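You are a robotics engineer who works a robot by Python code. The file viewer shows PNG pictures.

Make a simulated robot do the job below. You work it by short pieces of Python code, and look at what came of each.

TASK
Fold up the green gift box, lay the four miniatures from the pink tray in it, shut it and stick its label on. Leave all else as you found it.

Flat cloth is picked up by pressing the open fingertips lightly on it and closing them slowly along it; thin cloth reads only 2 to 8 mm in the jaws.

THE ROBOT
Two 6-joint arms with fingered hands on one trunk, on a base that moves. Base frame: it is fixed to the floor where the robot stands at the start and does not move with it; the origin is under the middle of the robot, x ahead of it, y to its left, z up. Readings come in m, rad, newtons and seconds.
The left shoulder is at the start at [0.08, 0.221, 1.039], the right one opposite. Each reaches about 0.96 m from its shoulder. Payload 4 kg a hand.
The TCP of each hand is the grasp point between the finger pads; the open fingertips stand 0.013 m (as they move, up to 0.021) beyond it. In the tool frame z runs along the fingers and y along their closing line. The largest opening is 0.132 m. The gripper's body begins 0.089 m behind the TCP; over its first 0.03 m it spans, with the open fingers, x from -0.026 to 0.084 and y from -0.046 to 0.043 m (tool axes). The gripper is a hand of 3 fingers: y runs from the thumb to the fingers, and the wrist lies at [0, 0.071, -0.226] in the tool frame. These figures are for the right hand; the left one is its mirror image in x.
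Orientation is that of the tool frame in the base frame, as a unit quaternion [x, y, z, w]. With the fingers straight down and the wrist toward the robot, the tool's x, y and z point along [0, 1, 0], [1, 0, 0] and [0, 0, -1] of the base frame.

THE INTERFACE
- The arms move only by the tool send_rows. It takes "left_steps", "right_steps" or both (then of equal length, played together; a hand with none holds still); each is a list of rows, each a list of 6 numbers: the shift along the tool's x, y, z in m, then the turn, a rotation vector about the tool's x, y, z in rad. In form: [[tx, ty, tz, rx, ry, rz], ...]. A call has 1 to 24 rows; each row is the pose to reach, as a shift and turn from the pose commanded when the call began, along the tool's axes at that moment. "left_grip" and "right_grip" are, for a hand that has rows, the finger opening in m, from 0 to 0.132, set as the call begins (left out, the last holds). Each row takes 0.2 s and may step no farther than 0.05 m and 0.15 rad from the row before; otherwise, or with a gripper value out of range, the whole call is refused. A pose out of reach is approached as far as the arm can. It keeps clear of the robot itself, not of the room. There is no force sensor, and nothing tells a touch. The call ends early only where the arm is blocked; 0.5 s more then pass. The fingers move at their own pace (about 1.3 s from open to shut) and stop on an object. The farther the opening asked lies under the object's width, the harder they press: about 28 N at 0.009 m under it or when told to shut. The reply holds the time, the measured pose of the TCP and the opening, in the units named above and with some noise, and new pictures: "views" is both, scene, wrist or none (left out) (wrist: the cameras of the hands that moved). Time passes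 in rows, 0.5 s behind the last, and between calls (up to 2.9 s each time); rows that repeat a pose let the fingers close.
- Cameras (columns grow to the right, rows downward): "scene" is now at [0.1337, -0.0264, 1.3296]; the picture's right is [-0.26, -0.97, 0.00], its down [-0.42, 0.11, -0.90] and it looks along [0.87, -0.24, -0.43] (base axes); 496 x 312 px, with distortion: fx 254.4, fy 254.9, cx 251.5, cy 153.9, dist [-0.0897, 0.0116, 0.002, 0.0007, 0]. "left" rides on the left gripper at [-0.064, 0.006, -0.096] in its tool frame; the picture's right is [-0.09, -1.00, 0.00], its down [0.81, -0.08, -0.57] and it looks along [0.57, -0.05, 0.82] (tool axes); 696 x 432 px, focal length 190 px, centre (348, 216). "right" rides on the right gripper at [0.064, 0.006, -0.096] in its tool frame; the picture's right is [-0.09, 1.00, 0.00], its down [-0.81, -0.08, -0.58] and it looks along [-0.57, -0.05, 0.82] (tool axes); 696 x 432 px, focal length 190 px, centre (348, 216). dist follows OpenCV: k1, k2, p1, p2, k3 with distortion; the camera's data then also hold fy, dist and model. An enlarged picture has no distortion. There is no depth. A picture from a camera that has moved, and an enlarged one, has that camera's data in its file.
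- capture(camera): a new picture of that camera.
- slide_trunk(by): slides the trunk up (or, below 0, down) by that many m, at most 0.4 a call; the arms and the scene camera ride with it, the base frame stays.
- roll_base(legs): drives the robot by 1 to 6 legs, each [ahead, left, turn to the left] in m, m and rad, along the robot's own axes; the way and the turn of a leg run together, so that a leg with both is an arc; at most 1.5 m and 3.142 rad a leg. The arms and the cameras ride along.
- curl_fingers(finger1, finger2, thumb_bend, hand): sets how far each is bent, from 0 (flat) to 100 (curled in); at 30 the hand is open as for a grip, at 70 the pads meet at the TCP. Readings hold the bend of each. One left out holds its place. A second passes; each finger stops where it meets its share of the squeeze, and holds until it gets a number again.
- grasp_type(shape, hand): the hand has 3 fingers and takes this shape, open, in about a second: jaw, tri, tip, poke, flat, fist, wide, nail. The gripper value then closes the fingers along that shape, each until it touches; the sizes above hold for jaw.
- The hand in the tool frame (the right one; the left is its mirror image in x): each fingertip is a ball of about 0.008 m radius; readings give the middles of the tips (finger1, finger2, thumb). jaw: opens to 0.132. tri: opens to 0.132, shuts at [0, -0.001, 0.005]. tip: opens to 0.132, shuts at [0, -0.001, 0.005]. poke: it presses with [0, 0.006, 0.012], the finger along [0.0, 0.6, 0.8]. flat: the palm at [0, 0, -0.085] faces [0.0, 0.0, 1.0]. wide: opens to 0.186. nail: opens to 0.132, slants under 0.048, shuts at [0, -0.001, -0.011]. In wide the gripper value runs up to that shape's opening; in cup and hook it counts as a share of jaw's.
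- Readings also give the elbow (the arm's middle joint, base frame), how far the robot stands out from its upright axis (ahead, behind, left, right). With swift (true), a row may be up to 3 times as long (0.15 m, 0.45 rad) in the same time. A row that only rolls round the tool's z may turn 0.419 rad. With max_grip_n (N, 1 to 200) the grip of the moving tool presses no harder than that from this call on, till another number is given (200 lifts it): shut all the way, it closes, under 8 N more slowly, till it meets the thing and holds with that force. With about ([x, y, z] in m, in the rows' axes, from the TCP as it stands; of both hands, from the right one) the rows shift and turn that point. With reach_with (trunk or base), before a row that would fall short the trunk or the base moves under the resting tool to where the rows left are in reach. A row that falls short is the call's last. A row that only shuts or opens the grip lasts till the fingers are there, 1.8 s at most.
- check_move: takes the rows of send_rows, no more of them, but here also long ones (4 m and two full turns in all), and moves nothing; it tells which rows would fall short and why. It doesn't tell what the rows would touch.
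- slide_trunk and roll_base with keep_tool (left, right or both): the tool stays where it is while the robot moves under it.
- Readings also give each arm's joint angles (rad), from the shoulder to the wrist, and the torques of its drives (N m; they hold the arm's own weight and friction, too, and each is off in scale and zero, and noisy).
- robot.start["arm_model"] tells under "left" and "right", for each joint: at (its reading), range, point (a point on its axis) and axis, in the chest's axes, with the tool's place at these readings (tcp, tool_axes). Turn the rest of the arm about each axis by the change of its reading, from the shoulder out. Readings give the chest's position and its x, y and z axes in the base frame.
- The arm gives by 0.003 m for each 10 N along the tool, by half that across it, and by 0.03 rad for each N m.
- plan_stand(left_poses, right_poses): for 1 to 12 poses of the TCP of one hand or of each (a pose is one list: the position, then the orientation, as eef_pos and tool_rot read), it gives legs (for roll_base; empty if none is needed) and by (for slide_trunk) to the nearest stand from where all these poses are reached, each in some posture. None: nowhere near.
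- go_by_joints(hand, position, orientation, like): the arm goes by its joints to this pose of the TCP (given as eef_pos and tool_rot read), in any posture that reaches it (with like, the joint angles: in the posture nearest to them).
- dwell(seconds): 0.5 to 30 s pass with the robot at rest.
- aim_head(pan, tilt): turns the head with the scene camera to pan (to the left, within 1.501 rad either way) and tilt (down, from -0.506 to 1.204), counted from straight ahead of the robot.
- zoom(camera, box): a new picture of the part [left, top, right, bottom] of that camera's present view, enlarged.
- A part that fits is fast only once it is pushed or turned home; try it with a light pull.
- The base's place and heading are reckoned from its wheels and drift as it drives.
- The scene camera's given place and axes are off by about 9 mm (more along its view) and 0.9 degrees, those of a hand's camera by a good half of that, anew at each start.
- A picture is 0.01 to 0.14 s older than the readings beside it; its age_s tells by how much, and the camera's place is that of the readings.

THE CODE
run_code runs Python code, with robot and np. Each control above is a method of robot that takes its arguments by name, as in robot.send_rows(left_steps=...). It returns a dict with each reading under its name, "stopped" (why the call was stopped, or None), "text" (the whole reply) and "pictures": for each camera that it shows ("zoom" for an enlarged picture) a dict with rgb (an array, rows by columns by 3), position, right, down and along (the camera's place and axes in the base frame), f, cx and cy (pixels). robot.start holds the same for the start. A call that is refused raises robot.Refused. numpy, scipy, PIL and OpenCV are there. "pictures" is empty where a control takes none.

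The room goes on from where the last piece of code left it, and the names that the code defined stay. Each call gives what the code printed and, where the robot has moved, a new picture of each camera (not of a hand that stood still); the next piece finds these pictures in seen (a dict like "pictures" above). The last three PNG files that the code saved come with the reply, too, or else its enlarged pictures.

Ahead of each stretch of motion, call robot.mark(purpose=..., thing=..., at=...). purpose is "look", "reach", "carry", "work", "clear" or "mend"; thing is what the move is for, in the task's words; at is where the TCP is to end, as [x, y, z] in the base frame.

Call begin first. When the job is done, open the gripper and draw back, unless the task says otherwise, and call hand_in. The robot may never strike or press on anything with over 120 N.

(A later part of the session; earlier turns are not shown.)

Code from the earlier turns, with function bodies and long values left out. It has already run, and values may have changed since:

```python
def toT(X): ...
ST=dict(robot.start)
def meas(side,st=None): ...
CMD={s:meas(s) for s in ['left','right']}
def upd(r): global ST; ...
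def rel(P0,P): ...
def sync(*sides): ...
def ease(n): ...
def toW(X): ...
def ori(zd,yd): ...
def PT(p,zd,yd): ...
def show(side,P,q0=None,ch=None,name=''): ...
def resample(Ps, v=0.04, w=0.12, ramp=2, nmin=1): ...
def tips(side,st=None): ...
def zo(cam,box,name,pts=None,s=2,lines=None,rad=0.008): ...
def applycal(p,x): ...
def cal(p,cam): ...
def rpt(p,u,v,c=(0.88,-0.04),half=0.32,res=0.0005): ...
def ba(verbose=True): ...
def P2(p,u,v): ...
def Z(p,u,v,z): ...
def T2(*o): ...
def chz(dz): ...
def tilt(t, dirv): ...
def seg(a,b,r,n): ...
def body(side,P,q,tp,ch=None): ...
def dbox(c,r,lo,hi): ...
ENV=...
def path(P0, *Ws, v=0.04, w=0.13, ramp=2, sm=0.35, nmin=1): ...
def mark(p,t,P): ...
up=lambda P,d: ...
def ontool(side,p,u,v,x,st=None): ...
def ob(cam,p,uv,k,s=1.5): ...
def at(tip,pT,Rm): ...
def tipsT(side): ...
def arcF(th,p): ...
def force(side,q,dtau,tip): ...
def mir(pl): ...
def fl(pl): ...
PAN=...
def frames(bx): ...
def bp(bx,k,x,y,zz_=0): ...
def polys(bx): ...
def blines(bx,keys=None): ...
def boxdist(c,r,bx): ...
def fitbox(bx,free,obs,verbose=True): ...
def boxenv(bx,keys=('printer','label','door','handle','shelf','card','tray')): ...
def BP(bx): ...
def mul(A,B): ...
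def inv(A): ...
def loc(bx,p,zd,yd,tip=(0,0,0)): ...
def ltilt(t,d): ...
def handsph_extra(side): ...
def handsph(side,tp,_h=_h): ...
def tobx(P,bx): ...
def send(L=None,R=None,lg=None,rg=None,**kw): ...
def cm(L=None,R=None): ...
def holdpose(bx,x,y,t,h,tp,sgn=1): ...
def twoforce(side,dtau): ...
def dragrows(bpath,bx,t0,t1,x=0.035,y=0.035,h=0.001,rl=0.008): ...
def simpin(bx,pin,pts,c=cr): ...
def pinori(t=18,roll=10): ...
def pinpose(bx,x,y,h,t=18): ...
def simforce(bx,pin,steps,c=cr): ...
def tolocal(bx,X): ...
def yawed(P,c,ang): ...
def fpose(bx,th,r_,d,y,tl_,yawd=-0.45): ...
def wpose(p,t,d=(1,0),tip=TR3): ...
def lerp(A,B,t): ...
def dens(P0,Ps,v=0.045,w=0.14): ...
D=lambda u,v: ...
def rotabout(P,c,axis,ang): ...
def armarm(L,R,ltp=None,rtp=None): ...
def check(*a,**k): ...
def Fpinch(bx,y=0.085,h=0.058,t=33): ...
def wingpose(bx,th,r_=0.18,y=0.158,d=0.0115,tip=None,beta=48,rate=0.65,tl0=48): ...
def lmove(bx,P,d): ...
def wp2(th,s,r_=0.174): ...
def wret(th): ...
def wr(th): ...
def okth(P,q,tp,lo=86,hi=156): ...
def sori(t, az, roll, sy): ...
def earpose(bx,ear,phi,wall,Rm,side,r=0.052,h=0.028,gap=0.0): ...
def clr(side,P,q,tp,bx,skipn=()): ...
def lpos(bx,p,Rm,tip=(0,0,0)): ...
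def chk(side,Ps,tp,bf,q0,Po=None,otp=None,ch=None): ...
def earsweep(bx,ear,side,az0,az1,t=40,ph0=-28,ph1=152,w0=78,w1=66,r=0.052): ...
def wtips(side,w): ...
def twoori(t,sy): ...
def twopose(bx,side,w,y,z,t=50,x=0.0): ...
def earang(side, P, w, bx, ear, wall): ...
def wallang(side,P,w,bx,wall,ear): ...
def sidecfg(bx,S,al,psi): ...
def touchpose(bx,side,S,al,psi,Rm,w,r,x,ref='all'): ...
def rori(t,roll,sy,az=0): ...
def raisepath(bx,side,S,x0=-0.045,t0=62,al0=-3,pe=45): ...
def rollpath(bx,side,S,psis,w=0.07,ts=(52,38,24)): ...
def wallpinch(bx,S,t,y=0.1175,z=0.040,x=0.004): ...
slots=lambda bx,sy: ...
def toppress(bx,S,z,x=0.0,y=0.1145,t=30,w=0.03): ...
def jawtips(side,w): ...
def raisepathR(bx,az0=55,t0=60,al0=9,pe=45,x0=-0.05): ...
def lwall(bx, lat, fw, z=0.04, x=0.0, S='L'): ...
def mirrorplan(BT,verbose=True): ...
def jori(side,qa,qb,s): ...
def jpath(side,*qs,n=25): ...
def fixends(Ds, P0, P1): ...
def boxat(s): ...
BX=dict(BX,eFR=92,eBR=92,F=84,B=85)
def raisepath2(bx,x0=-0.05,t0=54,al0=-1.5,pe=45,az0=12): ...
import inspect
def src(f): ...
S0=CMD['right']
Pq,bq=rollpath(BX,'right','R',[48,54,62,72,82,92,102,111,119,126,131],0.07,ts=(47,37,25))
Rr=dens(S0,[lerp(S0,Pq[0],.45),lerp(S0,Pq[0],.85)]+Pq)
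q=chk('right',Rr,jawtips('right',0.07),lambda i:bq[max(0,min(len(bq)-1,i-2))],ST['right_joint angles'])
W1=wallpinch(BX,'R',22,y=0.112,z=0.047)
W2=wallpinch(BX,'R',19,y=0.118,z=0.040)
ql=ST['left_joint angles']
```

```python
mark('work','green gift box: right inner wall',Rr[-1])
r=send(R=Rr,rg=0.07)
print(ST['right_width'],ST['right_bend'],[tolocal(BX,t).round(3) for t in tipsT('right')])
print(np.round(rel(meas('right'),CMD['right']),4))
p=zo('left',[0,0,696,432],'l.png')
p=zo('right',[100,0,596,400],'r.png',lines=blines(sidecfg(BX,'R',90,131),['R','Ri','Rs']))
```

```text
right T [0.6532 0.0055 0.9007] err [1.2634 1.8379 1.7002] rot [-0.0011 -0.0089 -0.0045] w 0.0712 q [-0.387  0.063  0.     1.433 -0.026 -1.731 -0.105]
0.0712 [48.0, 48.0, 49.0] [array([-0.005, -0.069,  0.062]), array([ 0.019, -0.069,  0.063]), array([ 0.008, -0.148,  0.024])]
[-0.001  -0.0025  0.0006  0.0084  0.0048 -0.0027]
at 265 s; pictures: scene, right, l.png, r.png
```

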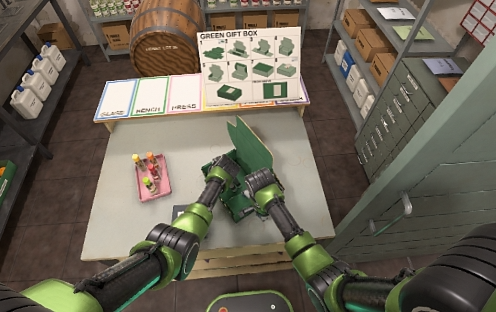

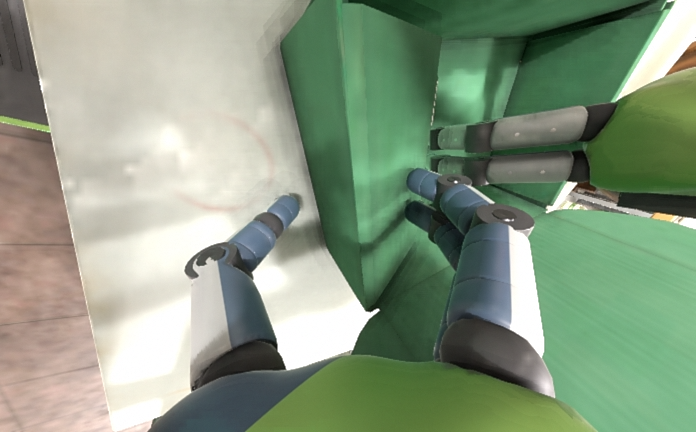

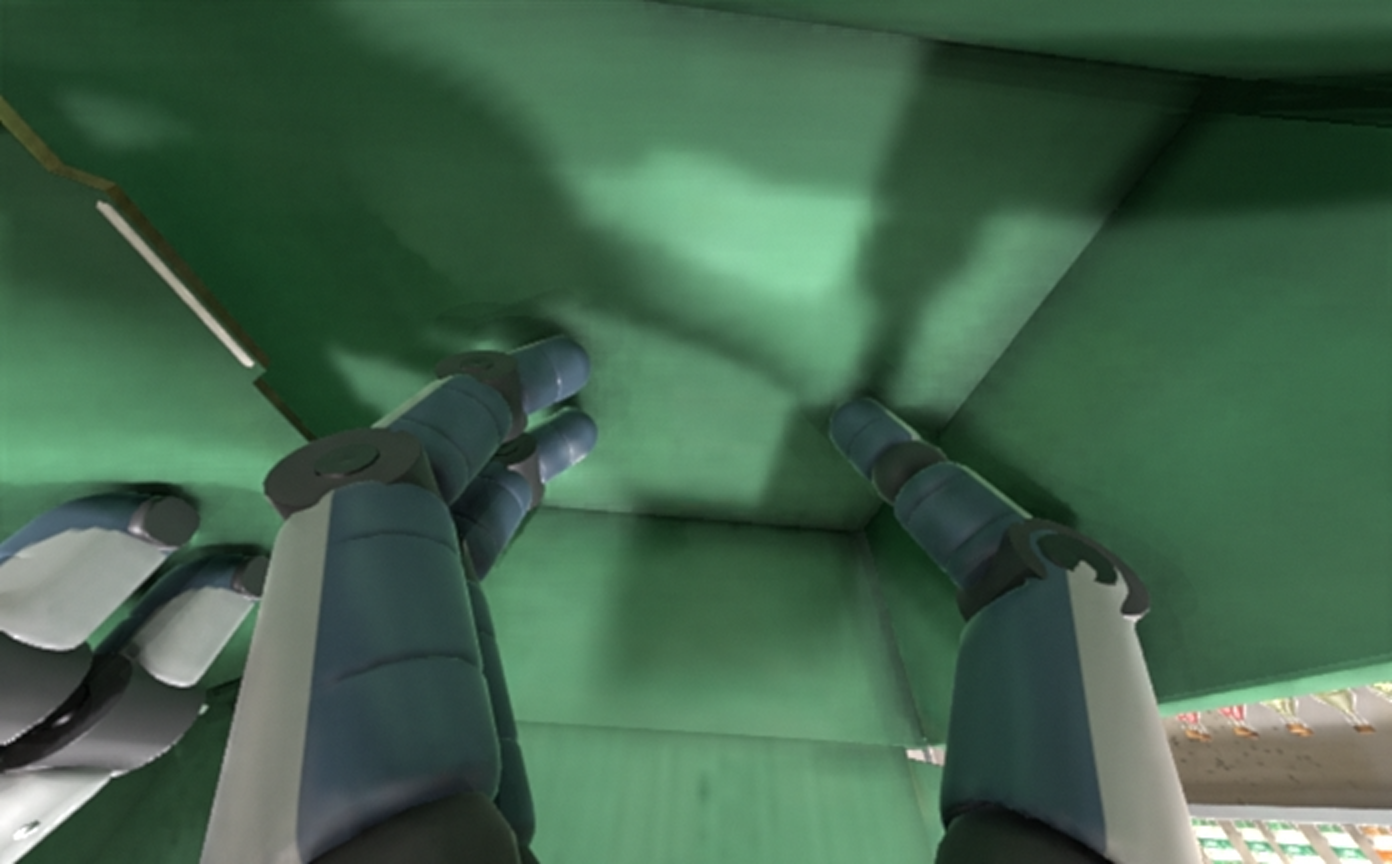

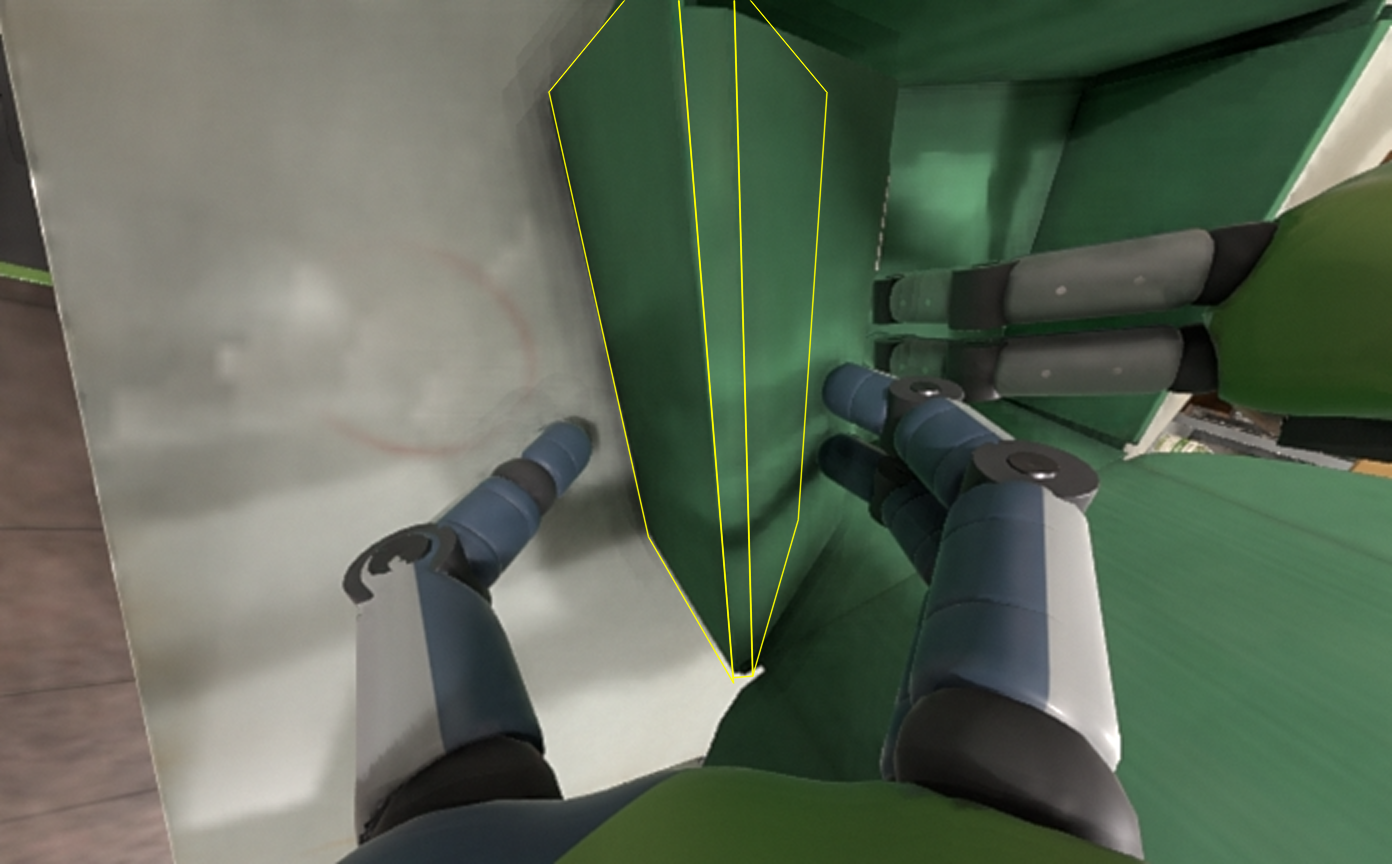

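```python
W1=wallpinch(BX,'R',23,y=0.113,z=0.043);W2=wallpinch(BX,'R',19,y=0.118,z=0.034);W3=wallpinch(BX,'R',19,y=0.118,z=0.042)
Rr=[W1,lerp(W1,W2,.3),lerp(W1,W2,.6),lerp(W1,W2,.85),W2]+[lerp(W2,W3,t) for t in (0,0,0.05,.1,.2,.35,.5,.65,.8,.9,1)]
mark('work','green gift box: right inner wall',W3)
r=send(R=Rr,rg=0.0)
print(ST['right_width'],ST['right_bend'],[tolocal(BX,t).round(3) for t in tipsT('right')])
print(np.round(rel(meas('right'),CMD['right']),4))
p=zo('left',[0,0,348,330],'l.png',lines=slots(BX,-1))
p=zo('right',[100,0,596,400],'r.png')
```

```text
right T [0.6441 0.0027 0.8987] err [ 0.0046 -1.2987 -0.4789] rot [-0.0009 -0.0032 -0.0026] w 0.0416 q [-0.4    0.122  0.     1.361 -0.035 -1.848 -0.098]
0.0416 [47.0, 47.0, 68.0] [array([-0.007, -0.076,  0.055]), array([ 0.018, -0.076,  0.054]), array([ 0.006, -0.131,  0.037])]
[ 0.0011  0.0007 -0.0003  0.0029  0.0024 -0.0019]
at 269 s; pictures: scene, right, l.png, r.png
```

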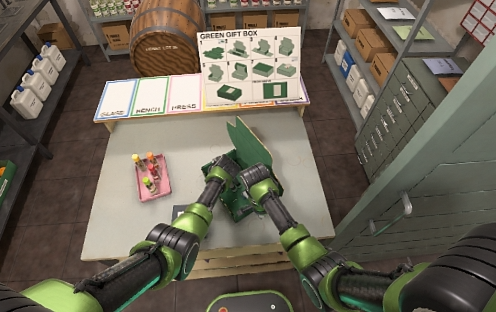

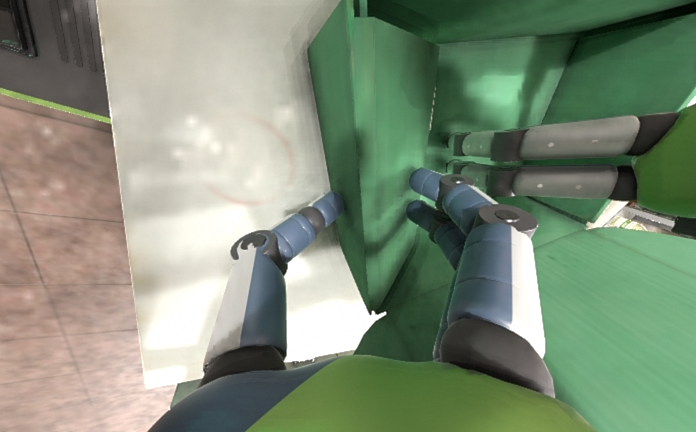

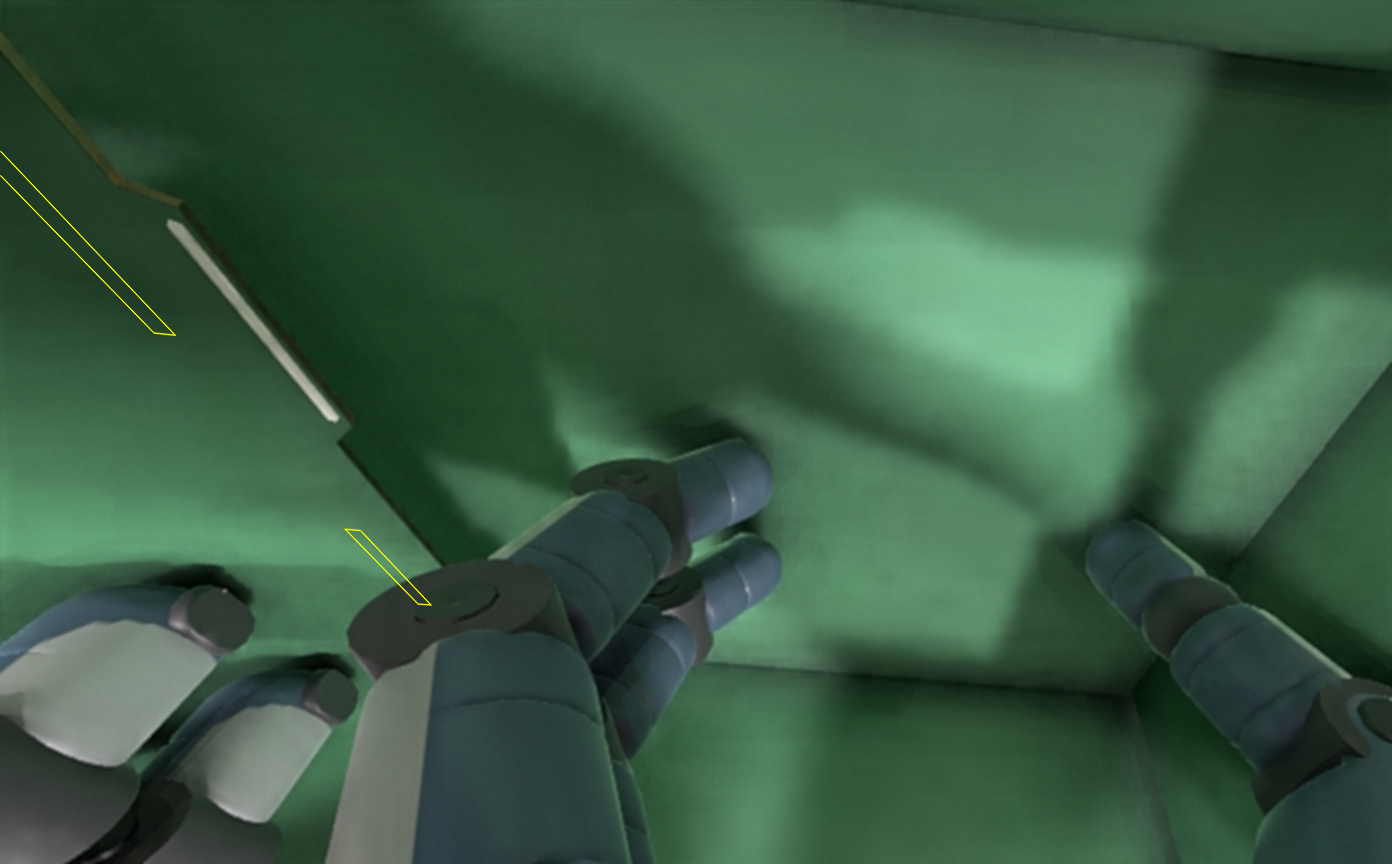

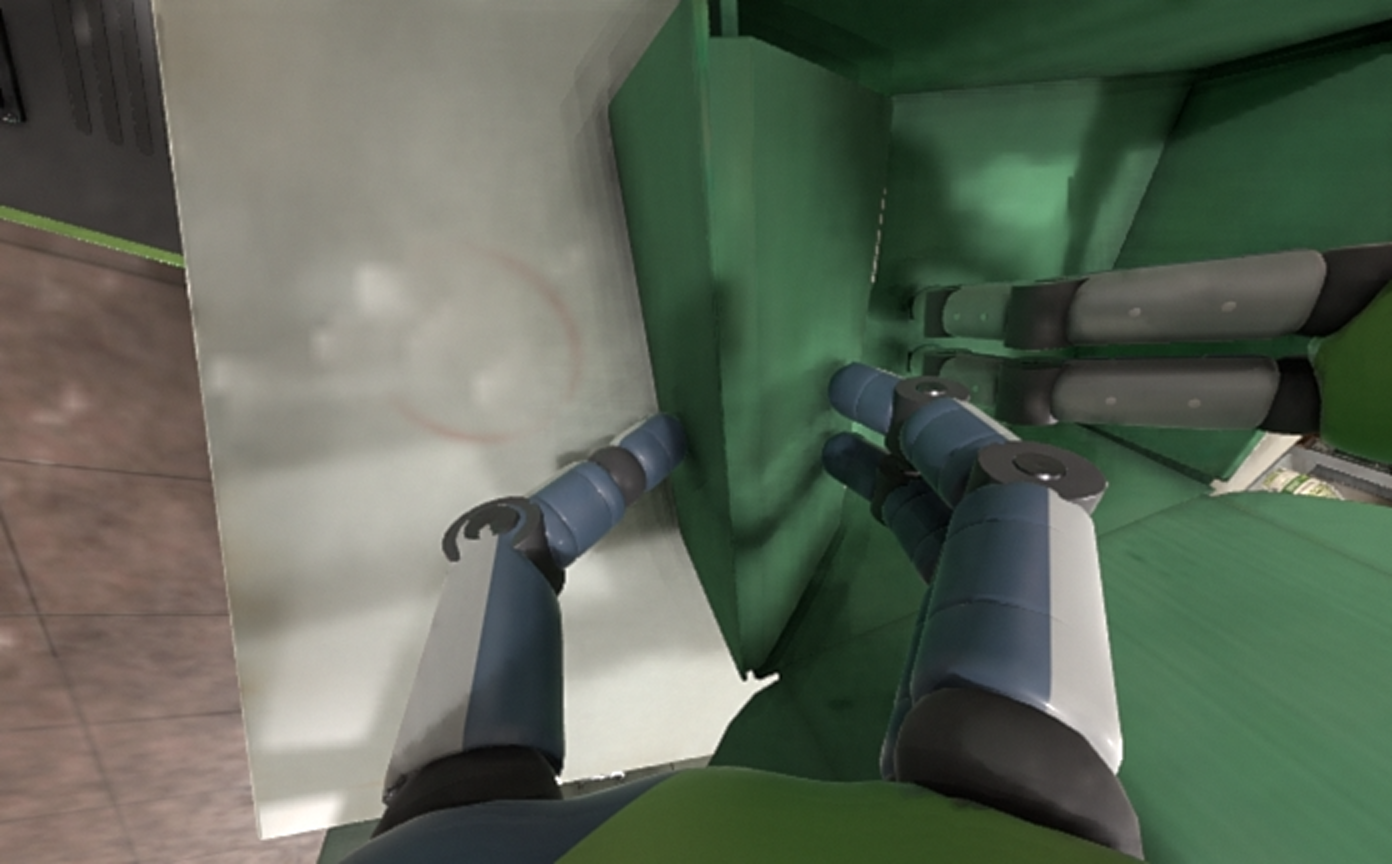

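```python
Rr=[lerp(W3,W2,t) for t in (.3,.6,.85,1,1,1,1,1)]
r=send(R=Rr)
print(ST['right_width'],ST['right_bend'],[tolocal(BX,t).round(3) for t in tipsT('right')])
print(np.round(rel(meas('right'),CMD['right']),4))
p=zo('left',[0,0,348,330],'l.png',lines=slots(BX,-1))
```

```text
right T [0.6434 0.0043 0.8942] err [-0.6258  0.2927  3.0211] rot [ 0.0006 -0.0045 -0.0024] w 0.0412 q [-0.401  0.124  0.     1.346 -0.035 -1.834 -0.096]
0.0412 [48.0, 48.0, 67.0] [array([-0.008, -0.075,  0.05 ]), array([ 0.016, -0.076,  0.052]), array([ 0.004, -0.13 ,  0.035])]
[-0.0006 -0.0006  0.003   0.0045  0.0012 -0.0021]
at 271 s; pictures: scene, right, l.png
```

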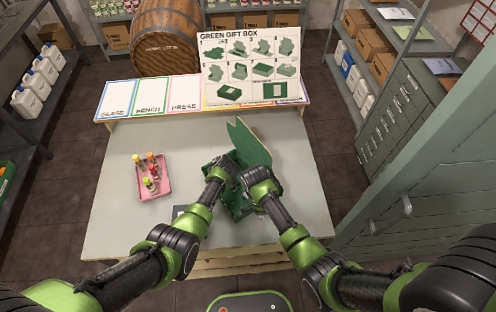

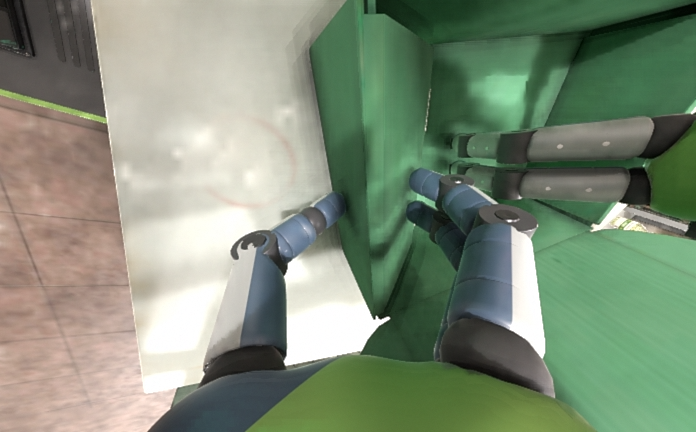

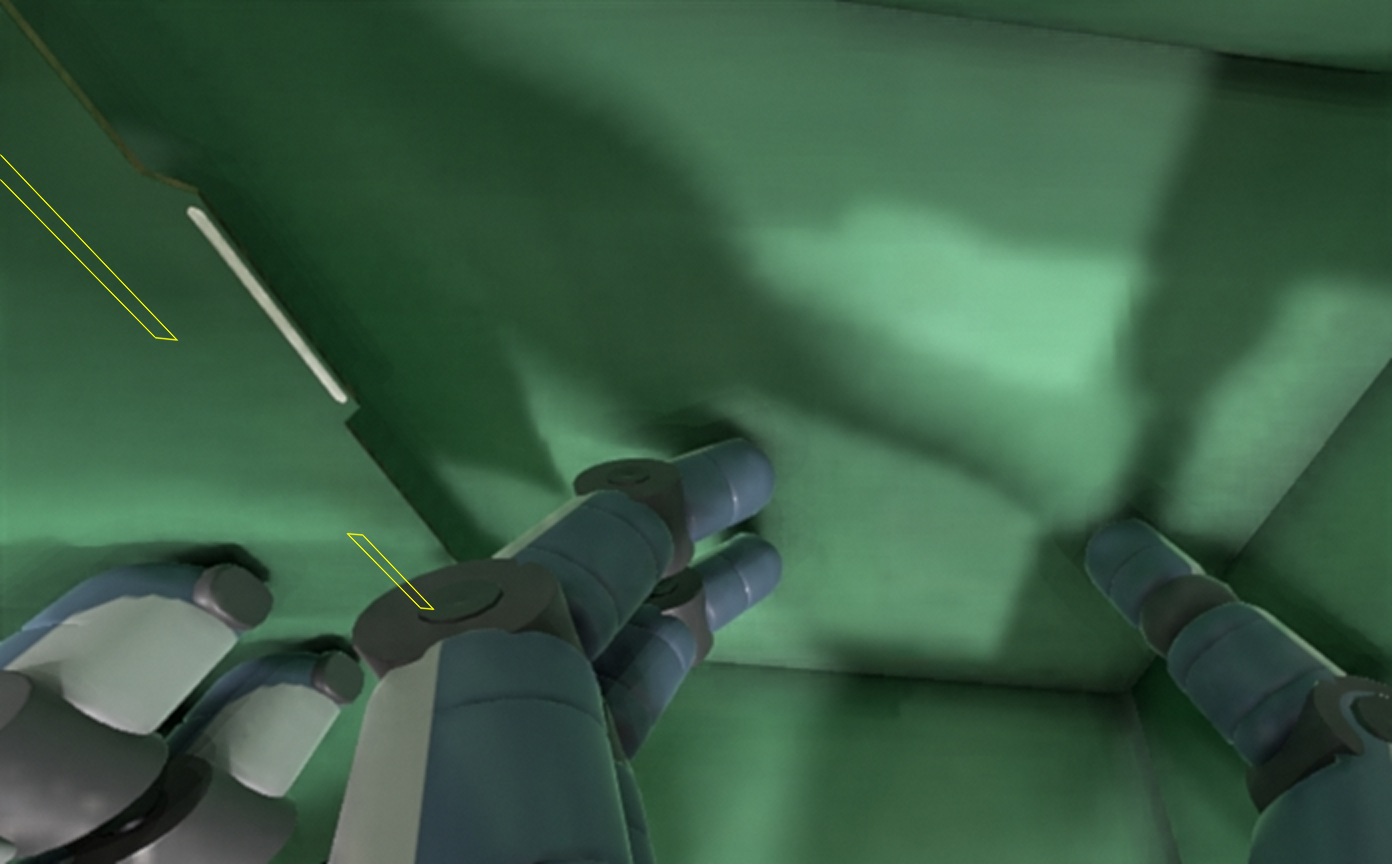

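```python
pr=zo('right',[280,0,480,160],'r.png')
pr2=zo('right',[280,180,480,340],'r2.png')
ps=zo('scene',[200,150,290,230],'s.png')
print(ST['right_joint torques'],ST['left_joint torques'],np.round(rel(meas('left'),CMD['left']),4))
```

```text
[-0.13, 9.95, -0.62, 6.37, 0.23, 1.12, -0.17] [-0.87, 0.98, 0.16, -4.17, 0.91, -0.03, 0.09] [-0.0028  0.0014  0.018  -0.0134 -0.0007 -0.0007]
at 271 s; pictures: r.png, r2.png, s.png
```

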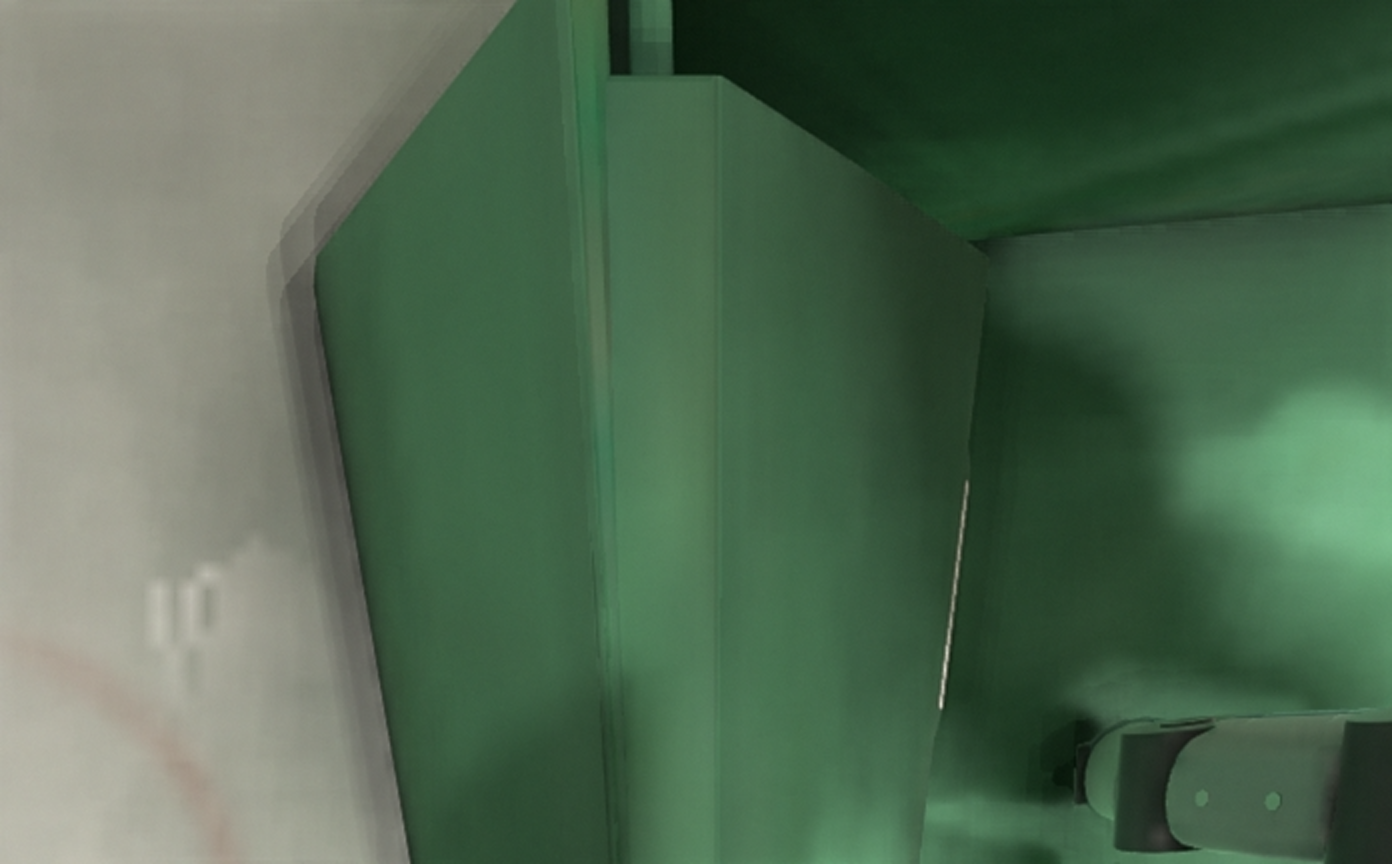

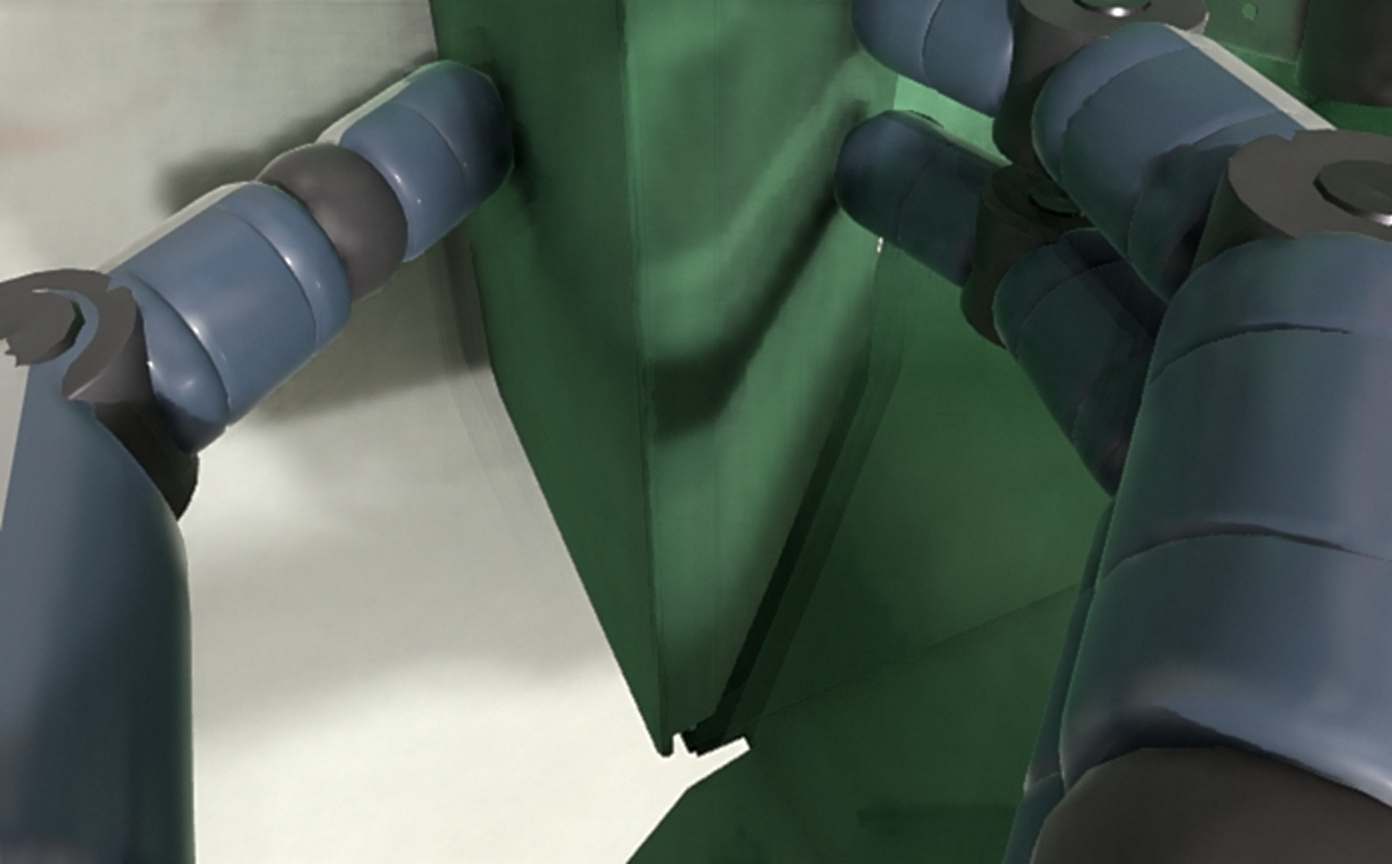

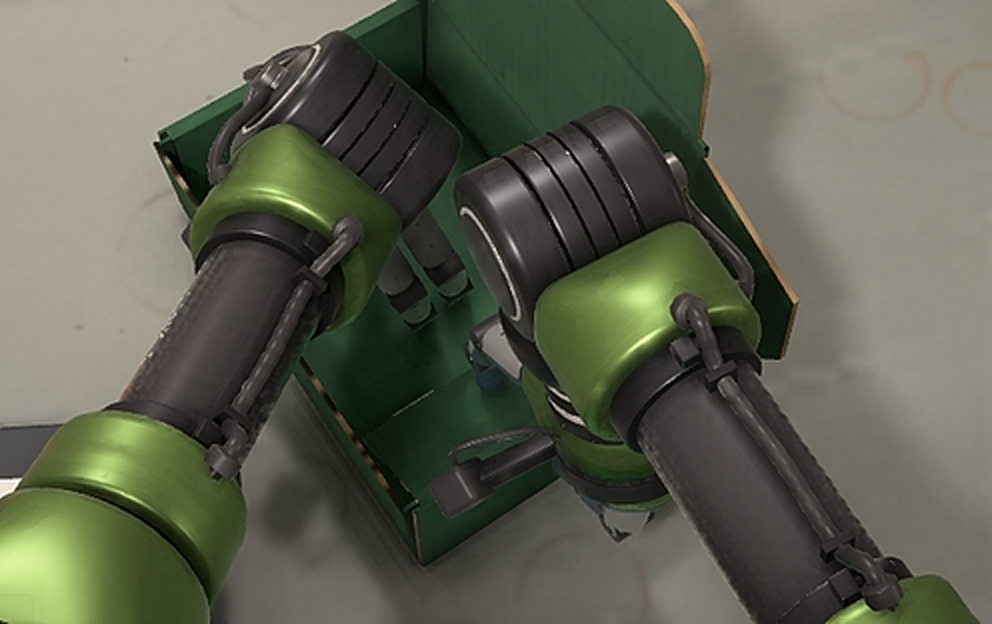

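```python
r=send(R=[W2]*6,rg=0.004,max_grip_n=200)
print(ST['right_width'],ST['right_bend'],[tolocal(BX,t).round(3) for t in tipsT('right')])
print(np.round(rel(meas('right'),CMD['right']),4))
print(r['text'][:1500])
p=zo('left',[0,0,348,330],'l.png',lines=slots(BX,-1))
```

```text
right T [0.6417 0.0044 0.8934] err [-2.3262  0.4612  2.2211] rot [-0.0025 -0.002  -0.0028] w 0.0361 q [-0.401  0.124  0.     1.342 -0.035 -1.834 -0.096]
0.0361 [51.0, 51.0, 68.0] [array([-0.009, -0.081,  0.048]), array([ 0.014, -0.083,  0.05 ]), array([ 0.002, -0.13 ,  0.035])]
[-0.0015  0.001   0.0027  0.0014  0.0036 -0.0017]
time: 272.6
left_eef_pos: [0.7767, -0.1197, 0.8687]
left_tool_rot: [0.782, -0.616, 0.068, 0.069]
left_width: 0.0701
left_shape: wide
left_bend: [49.0, 49.0, 49.0]
left_fingertips: [[-0.0121, 0.0435, 0.0052], [0.0118, 0.0431, 0.0055], [-0.0005, -0.0444, 0.0041]]
left_joint angles: [-0.393, 0.401, 0.0, 0.833, -0.611, -0.752, -1.827]
left_joint torques: [-1.31, 0.88, 0.24, -3.59, 0.9, -0.14, 0.06]
left_elbow: [0.4595, 0.0935, 1.2406]
right_eef_pos: [0.6213, -0.1607, 0.8934]
right_tool_rot: [0.612, 0.773, 0.129, 0.104]
right_width: 0.0361
right_shape: wide
right_bend: [51.0, 51.0, 68.0]
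right_fingertips: [[0.0114, 0.0402, 0.0055], [-0.0113, 0.0396, 0.0034], [0.0007, -0.0103, 0.0019]]
right_joint angles: [-0.401, 0.124, 0.0, 1.342, -0.035, -1.834, -0.096]
right_joint torques: [-0.06, 12.14, -0.2, 8.71, 0.2, 1.88, -0.09]
right_elbow: [0.2856, -0.2096, 1.2007]
right joints allow a turn about the tool's z of: [2.967, -2.793]
trunk travel left (down, up): [-0.822, 0.018]
robot x, y, heading: [0.1813, 0.0112, -0.263]
stands out: [0.677, 0.29, 0.314, 0.315]
chest position: [0.1792, 0.0137, 1.5696]
chest axes: [[0.9656, -0.2599, 0.0023], [0.2599, 0.9656, 0.0003], [-0.0023, 0.0003, 1.0]]
head pan, tilt: [-0.101, 0.977]
at 273 s; pictures: scene, right, l.png
```

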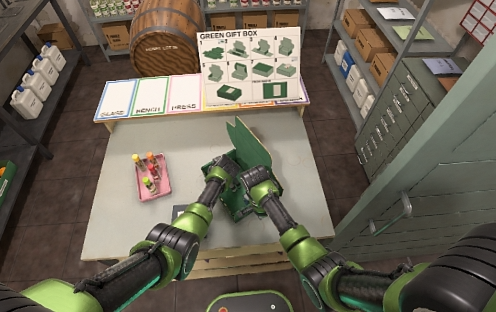

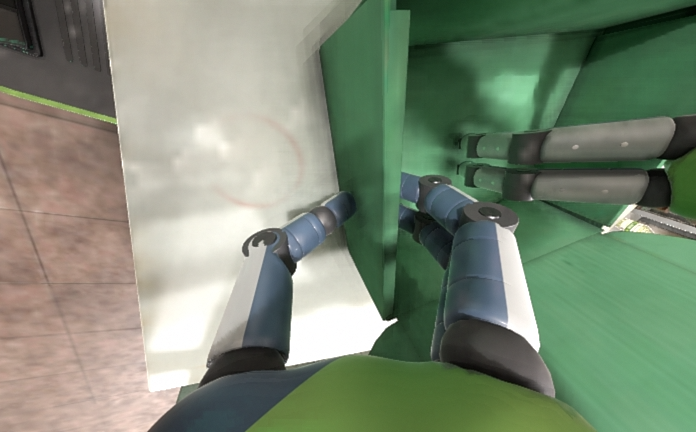

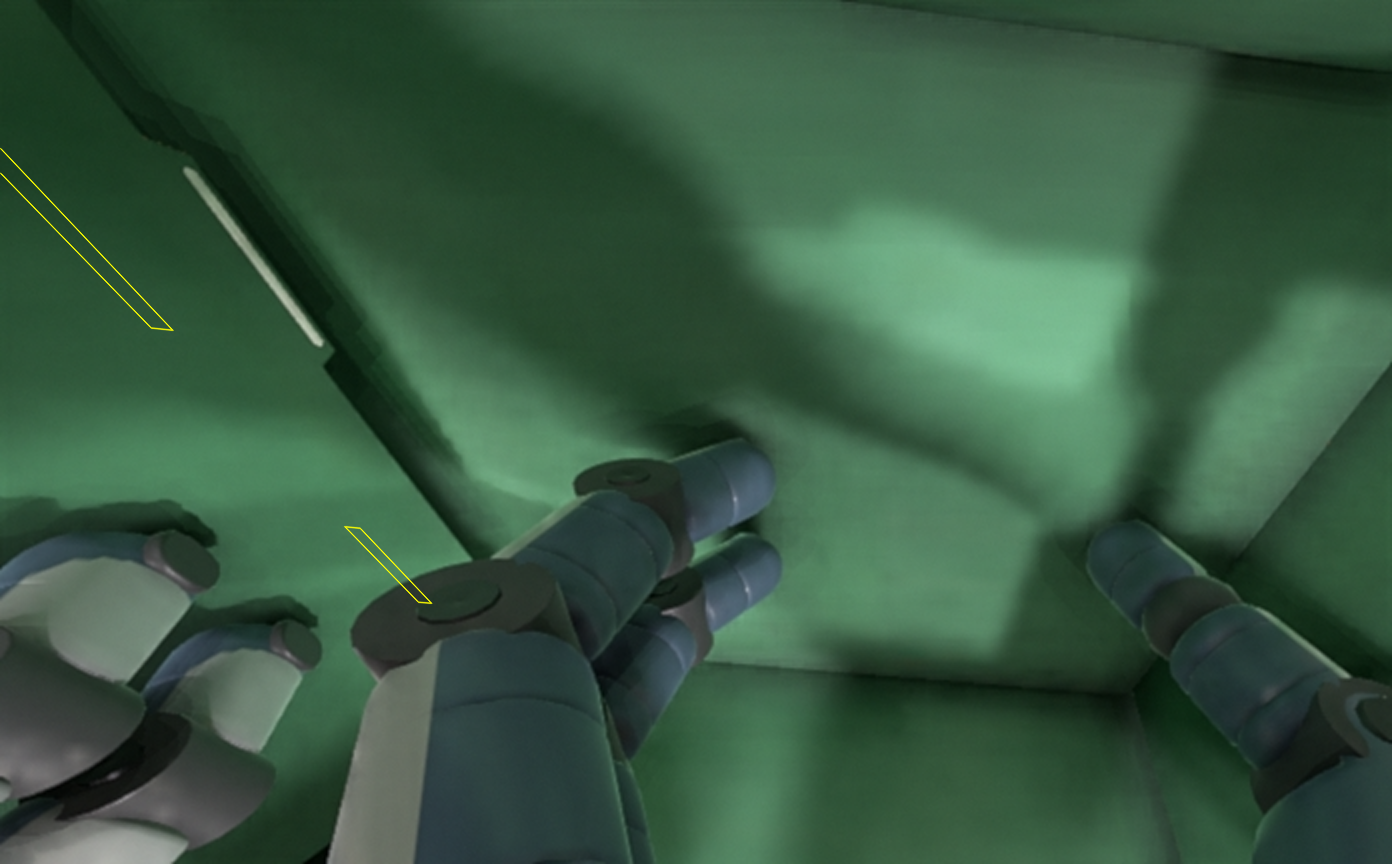

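```python
pr=zo('right',[200,0,560,380],'r.png',lines=blines(sidecfg(BX,'R',90,160),['R','base']))
pl=zo('left',[0,0,696,432],'l.png',lines=blines(sidecfg(BX,'R',90,160),['base']))
ps=zo('scene',[200,150,290,230],'s.png',lines=blines(sidecfg(BX,'R',90,160),['R','base','F']))
```

```text
at 274 s; pictures: r.png, l.png, s.png
```

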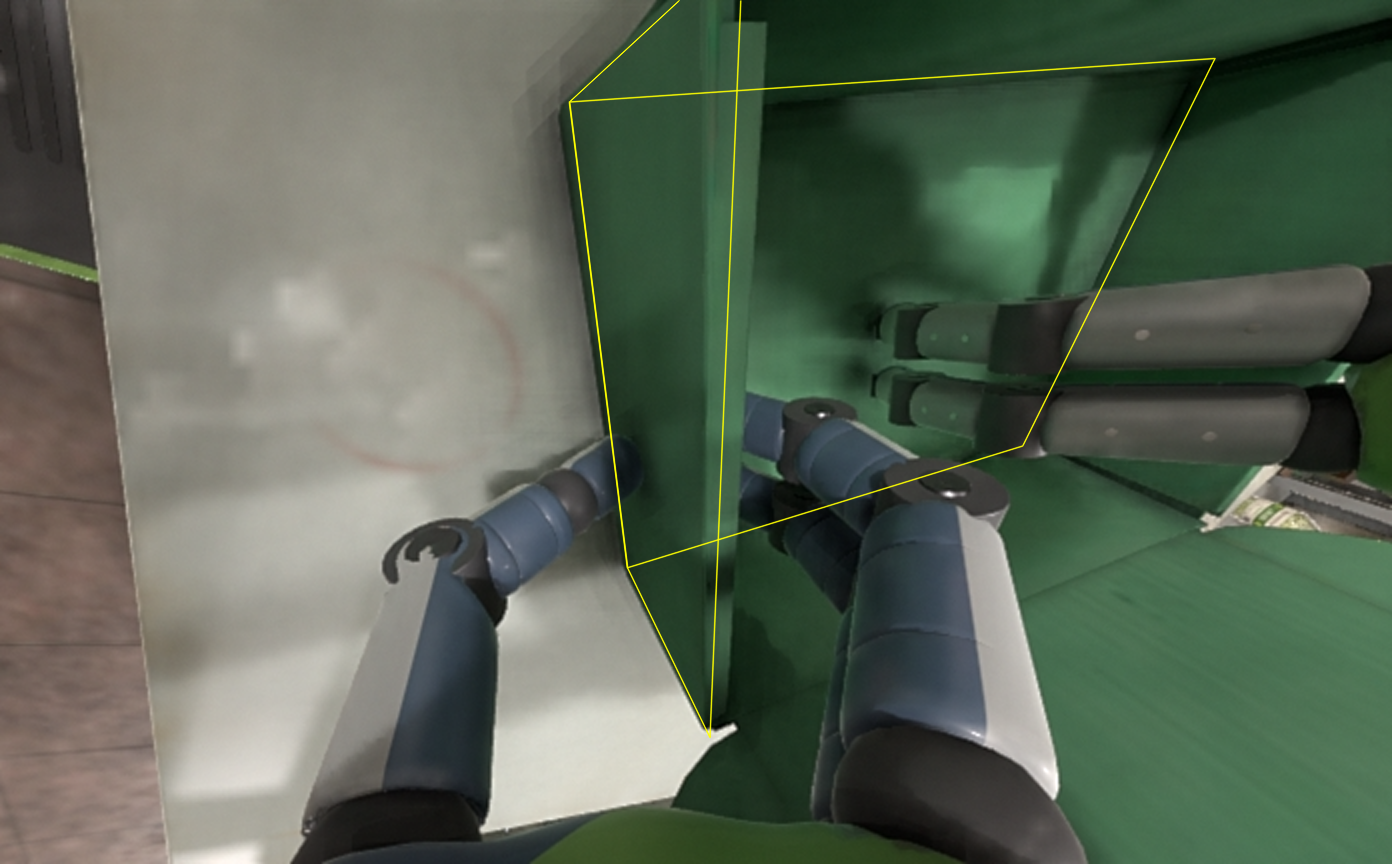

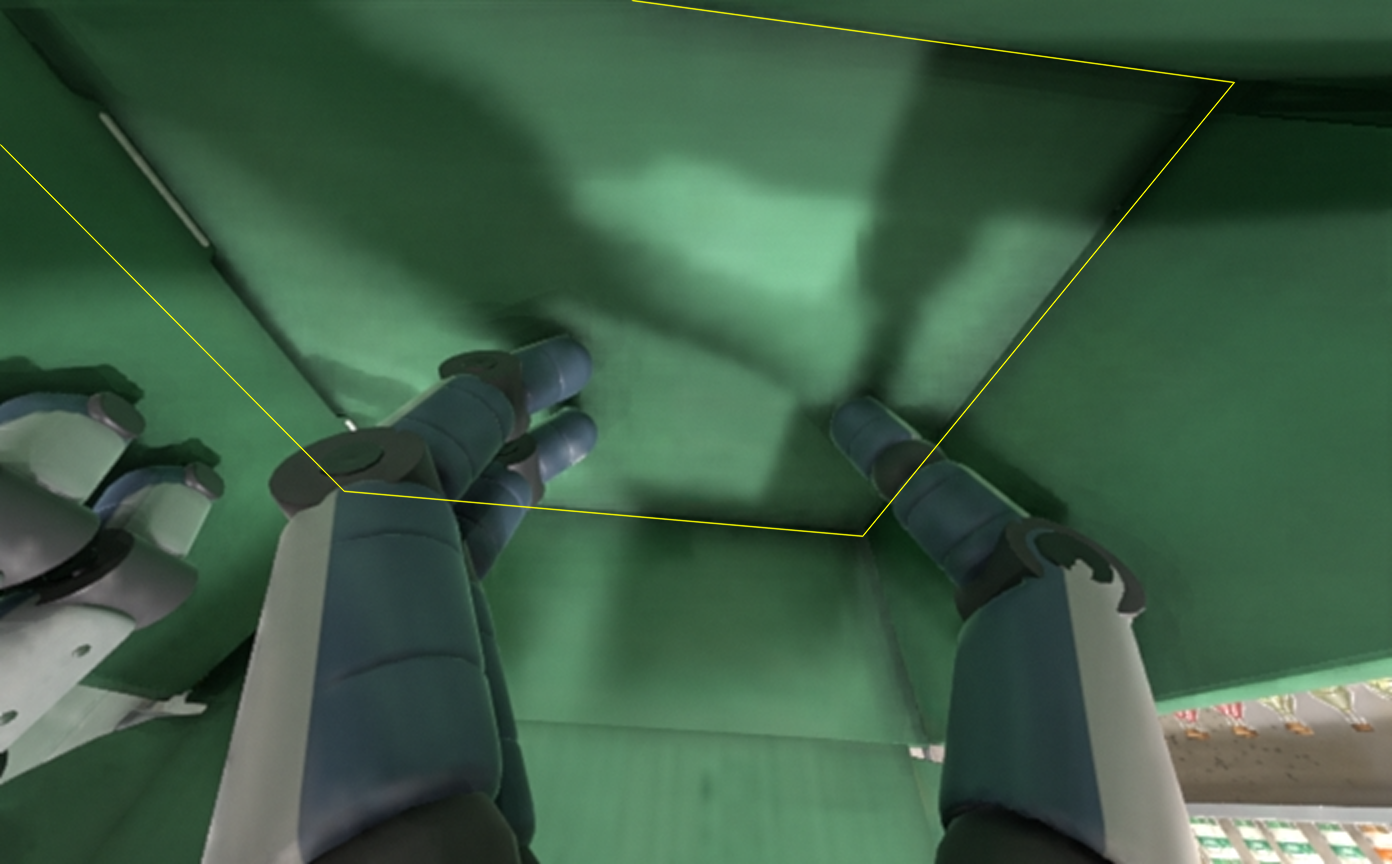

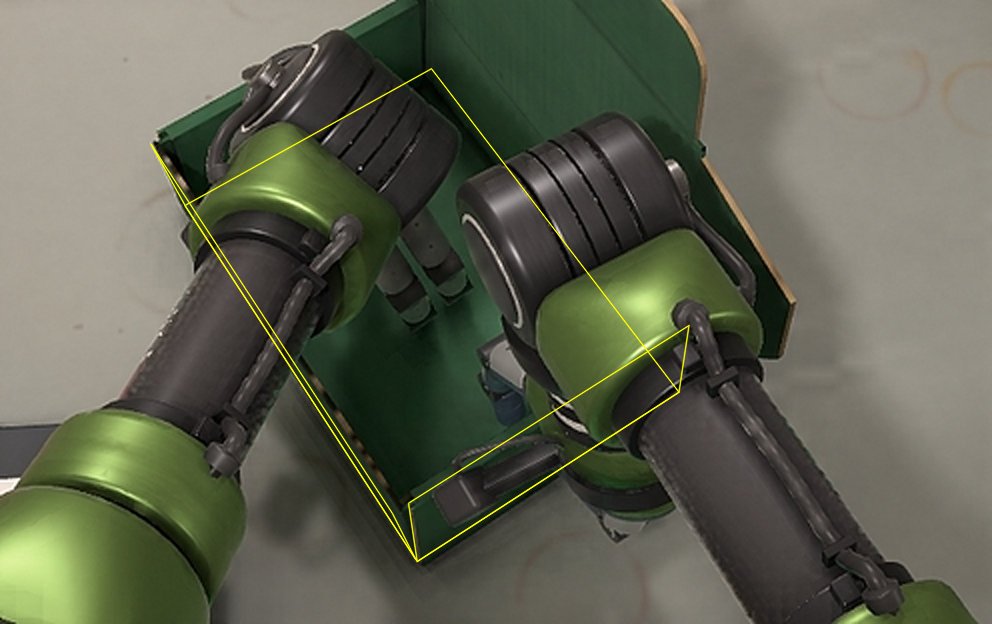

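```python
Rr=[lerp(W2,W3,t) for t in (.2,.45,.7,.9,1,1,1)]
r=send(R=Rr)
print(ST['right_width'],ST['right_bend'],[tolocal(BX,t).round(3) for t in tipsT('right')])
print(np.round(rel(meas('right'),CMD['right']),4))
p=zo('left',[0,0,348,330],'l.png',lines=slots(BX,-1))
```

```text
right T [0.6409 0.0021 0.8958] err [-3.165  -1.8315 -3.3789] rot [-0.0031  0.0169 -0.0041] w 0.0178 q [-0.401  0.122  0.     1.349 -0.037 -1.854 -0.096]
0.0178 [58.0, 58.0, 70.0] [array([-0.009, -0.096,  0.047]), array([ 0.016, -0.094,  0.048]), array([ 0.005, -0.125,  0.038])]
[ 0.0001  0.0045 -0.0021 -0.0171  0.0005 -0.0042]
at 276 s; pictures: scene, right, l.png
```

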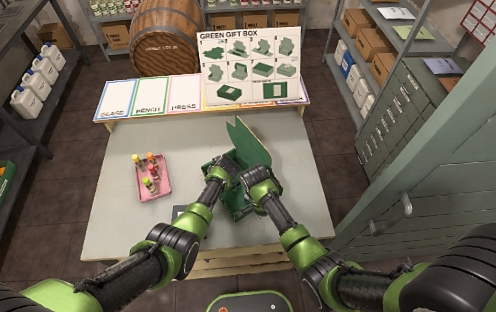

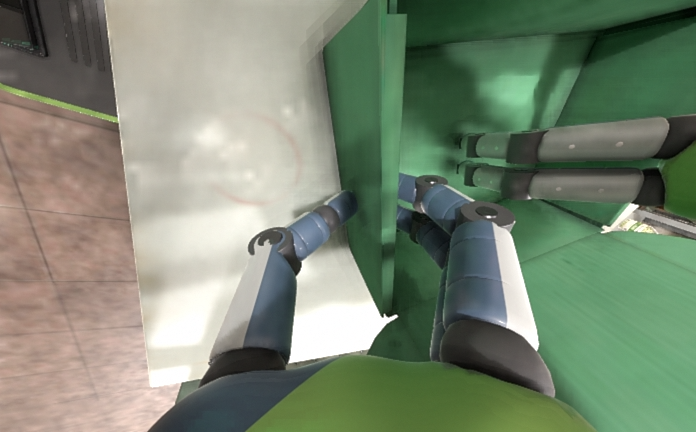

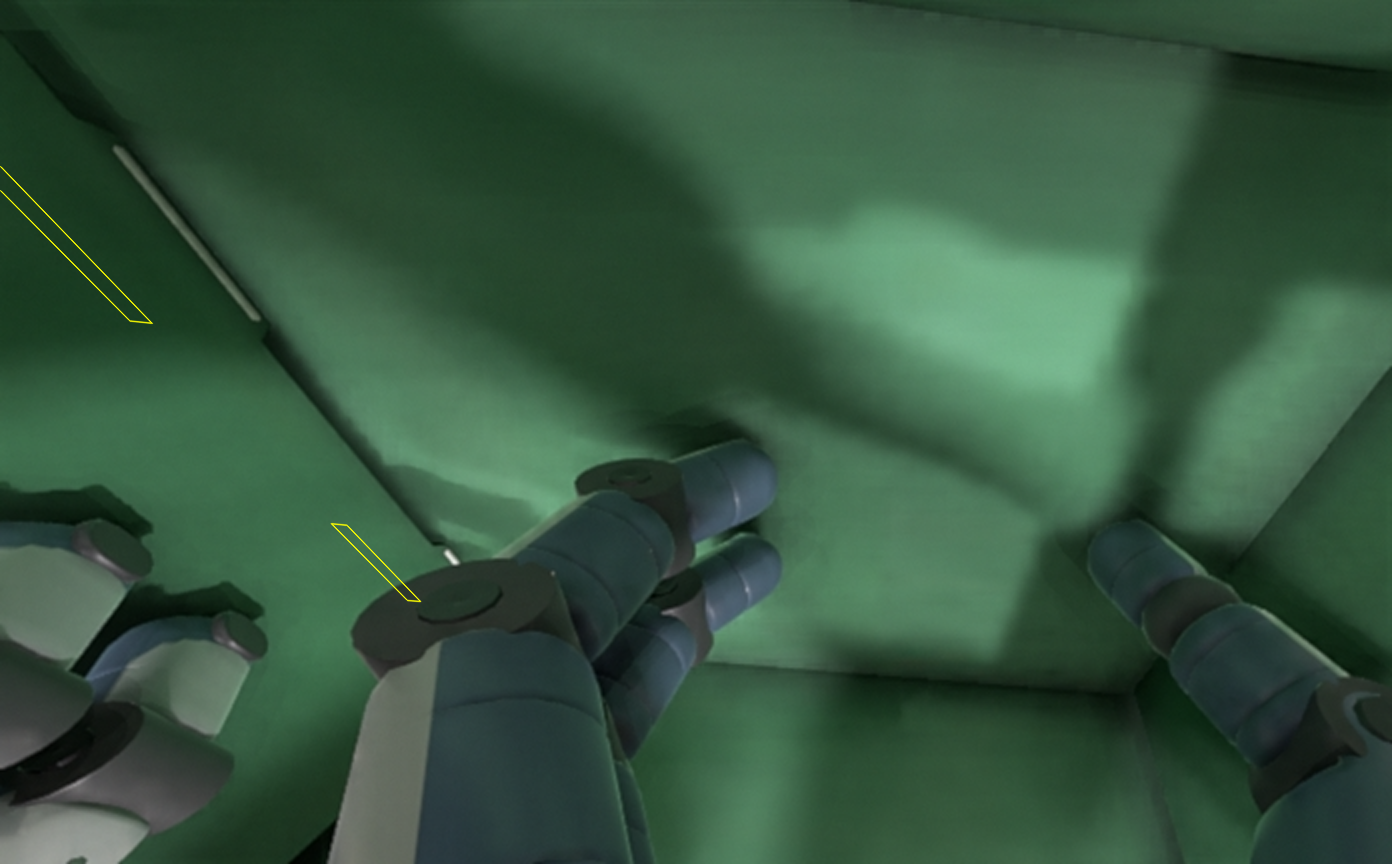

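```python
W4=wallpinch(BX,'R',20,y=0.120,z=0.048)
Rr=[lerp(W3,W4,t) for t in (.3,.6,.85,1,1,1)]
r=send(R=Rr,rg=0.0)
print(ST['right_width'],ST['right_bend'],[tolocal(BX,t).round(3) for t in tipsT('right')])
print(np.round(rel(meas('right'),CMD['right']),4))
p=zo('left',[0,0,348,330],'l.png',lines=slots(BX,-1))
print(ST['right_width'],ST['right_bend'])
```

```text
right T [0.6404 0.0023 0.8987] err [-1.8096 -0.6653 -6.4556] rot [-0.0072  0.0135 -0.0059] w 0.0171 q [-0.401  0.106  0.     1.381 -0.038 -1.852 -0.093]
0.0171 [58.0, 58.0, 70.0] [array([-0.009, -0.096,  0.051]), array([ 0.016, -0.095,  0.051]), array([ 0.004, -0.125,  0.041])]
[-0.0003  0.0039 -0.0055 -0.0148  0.0057 -0.0042]
0.0171 [58.0, 58.0, 70.0]
at 277 s; pictures: scene, right, l.png
```

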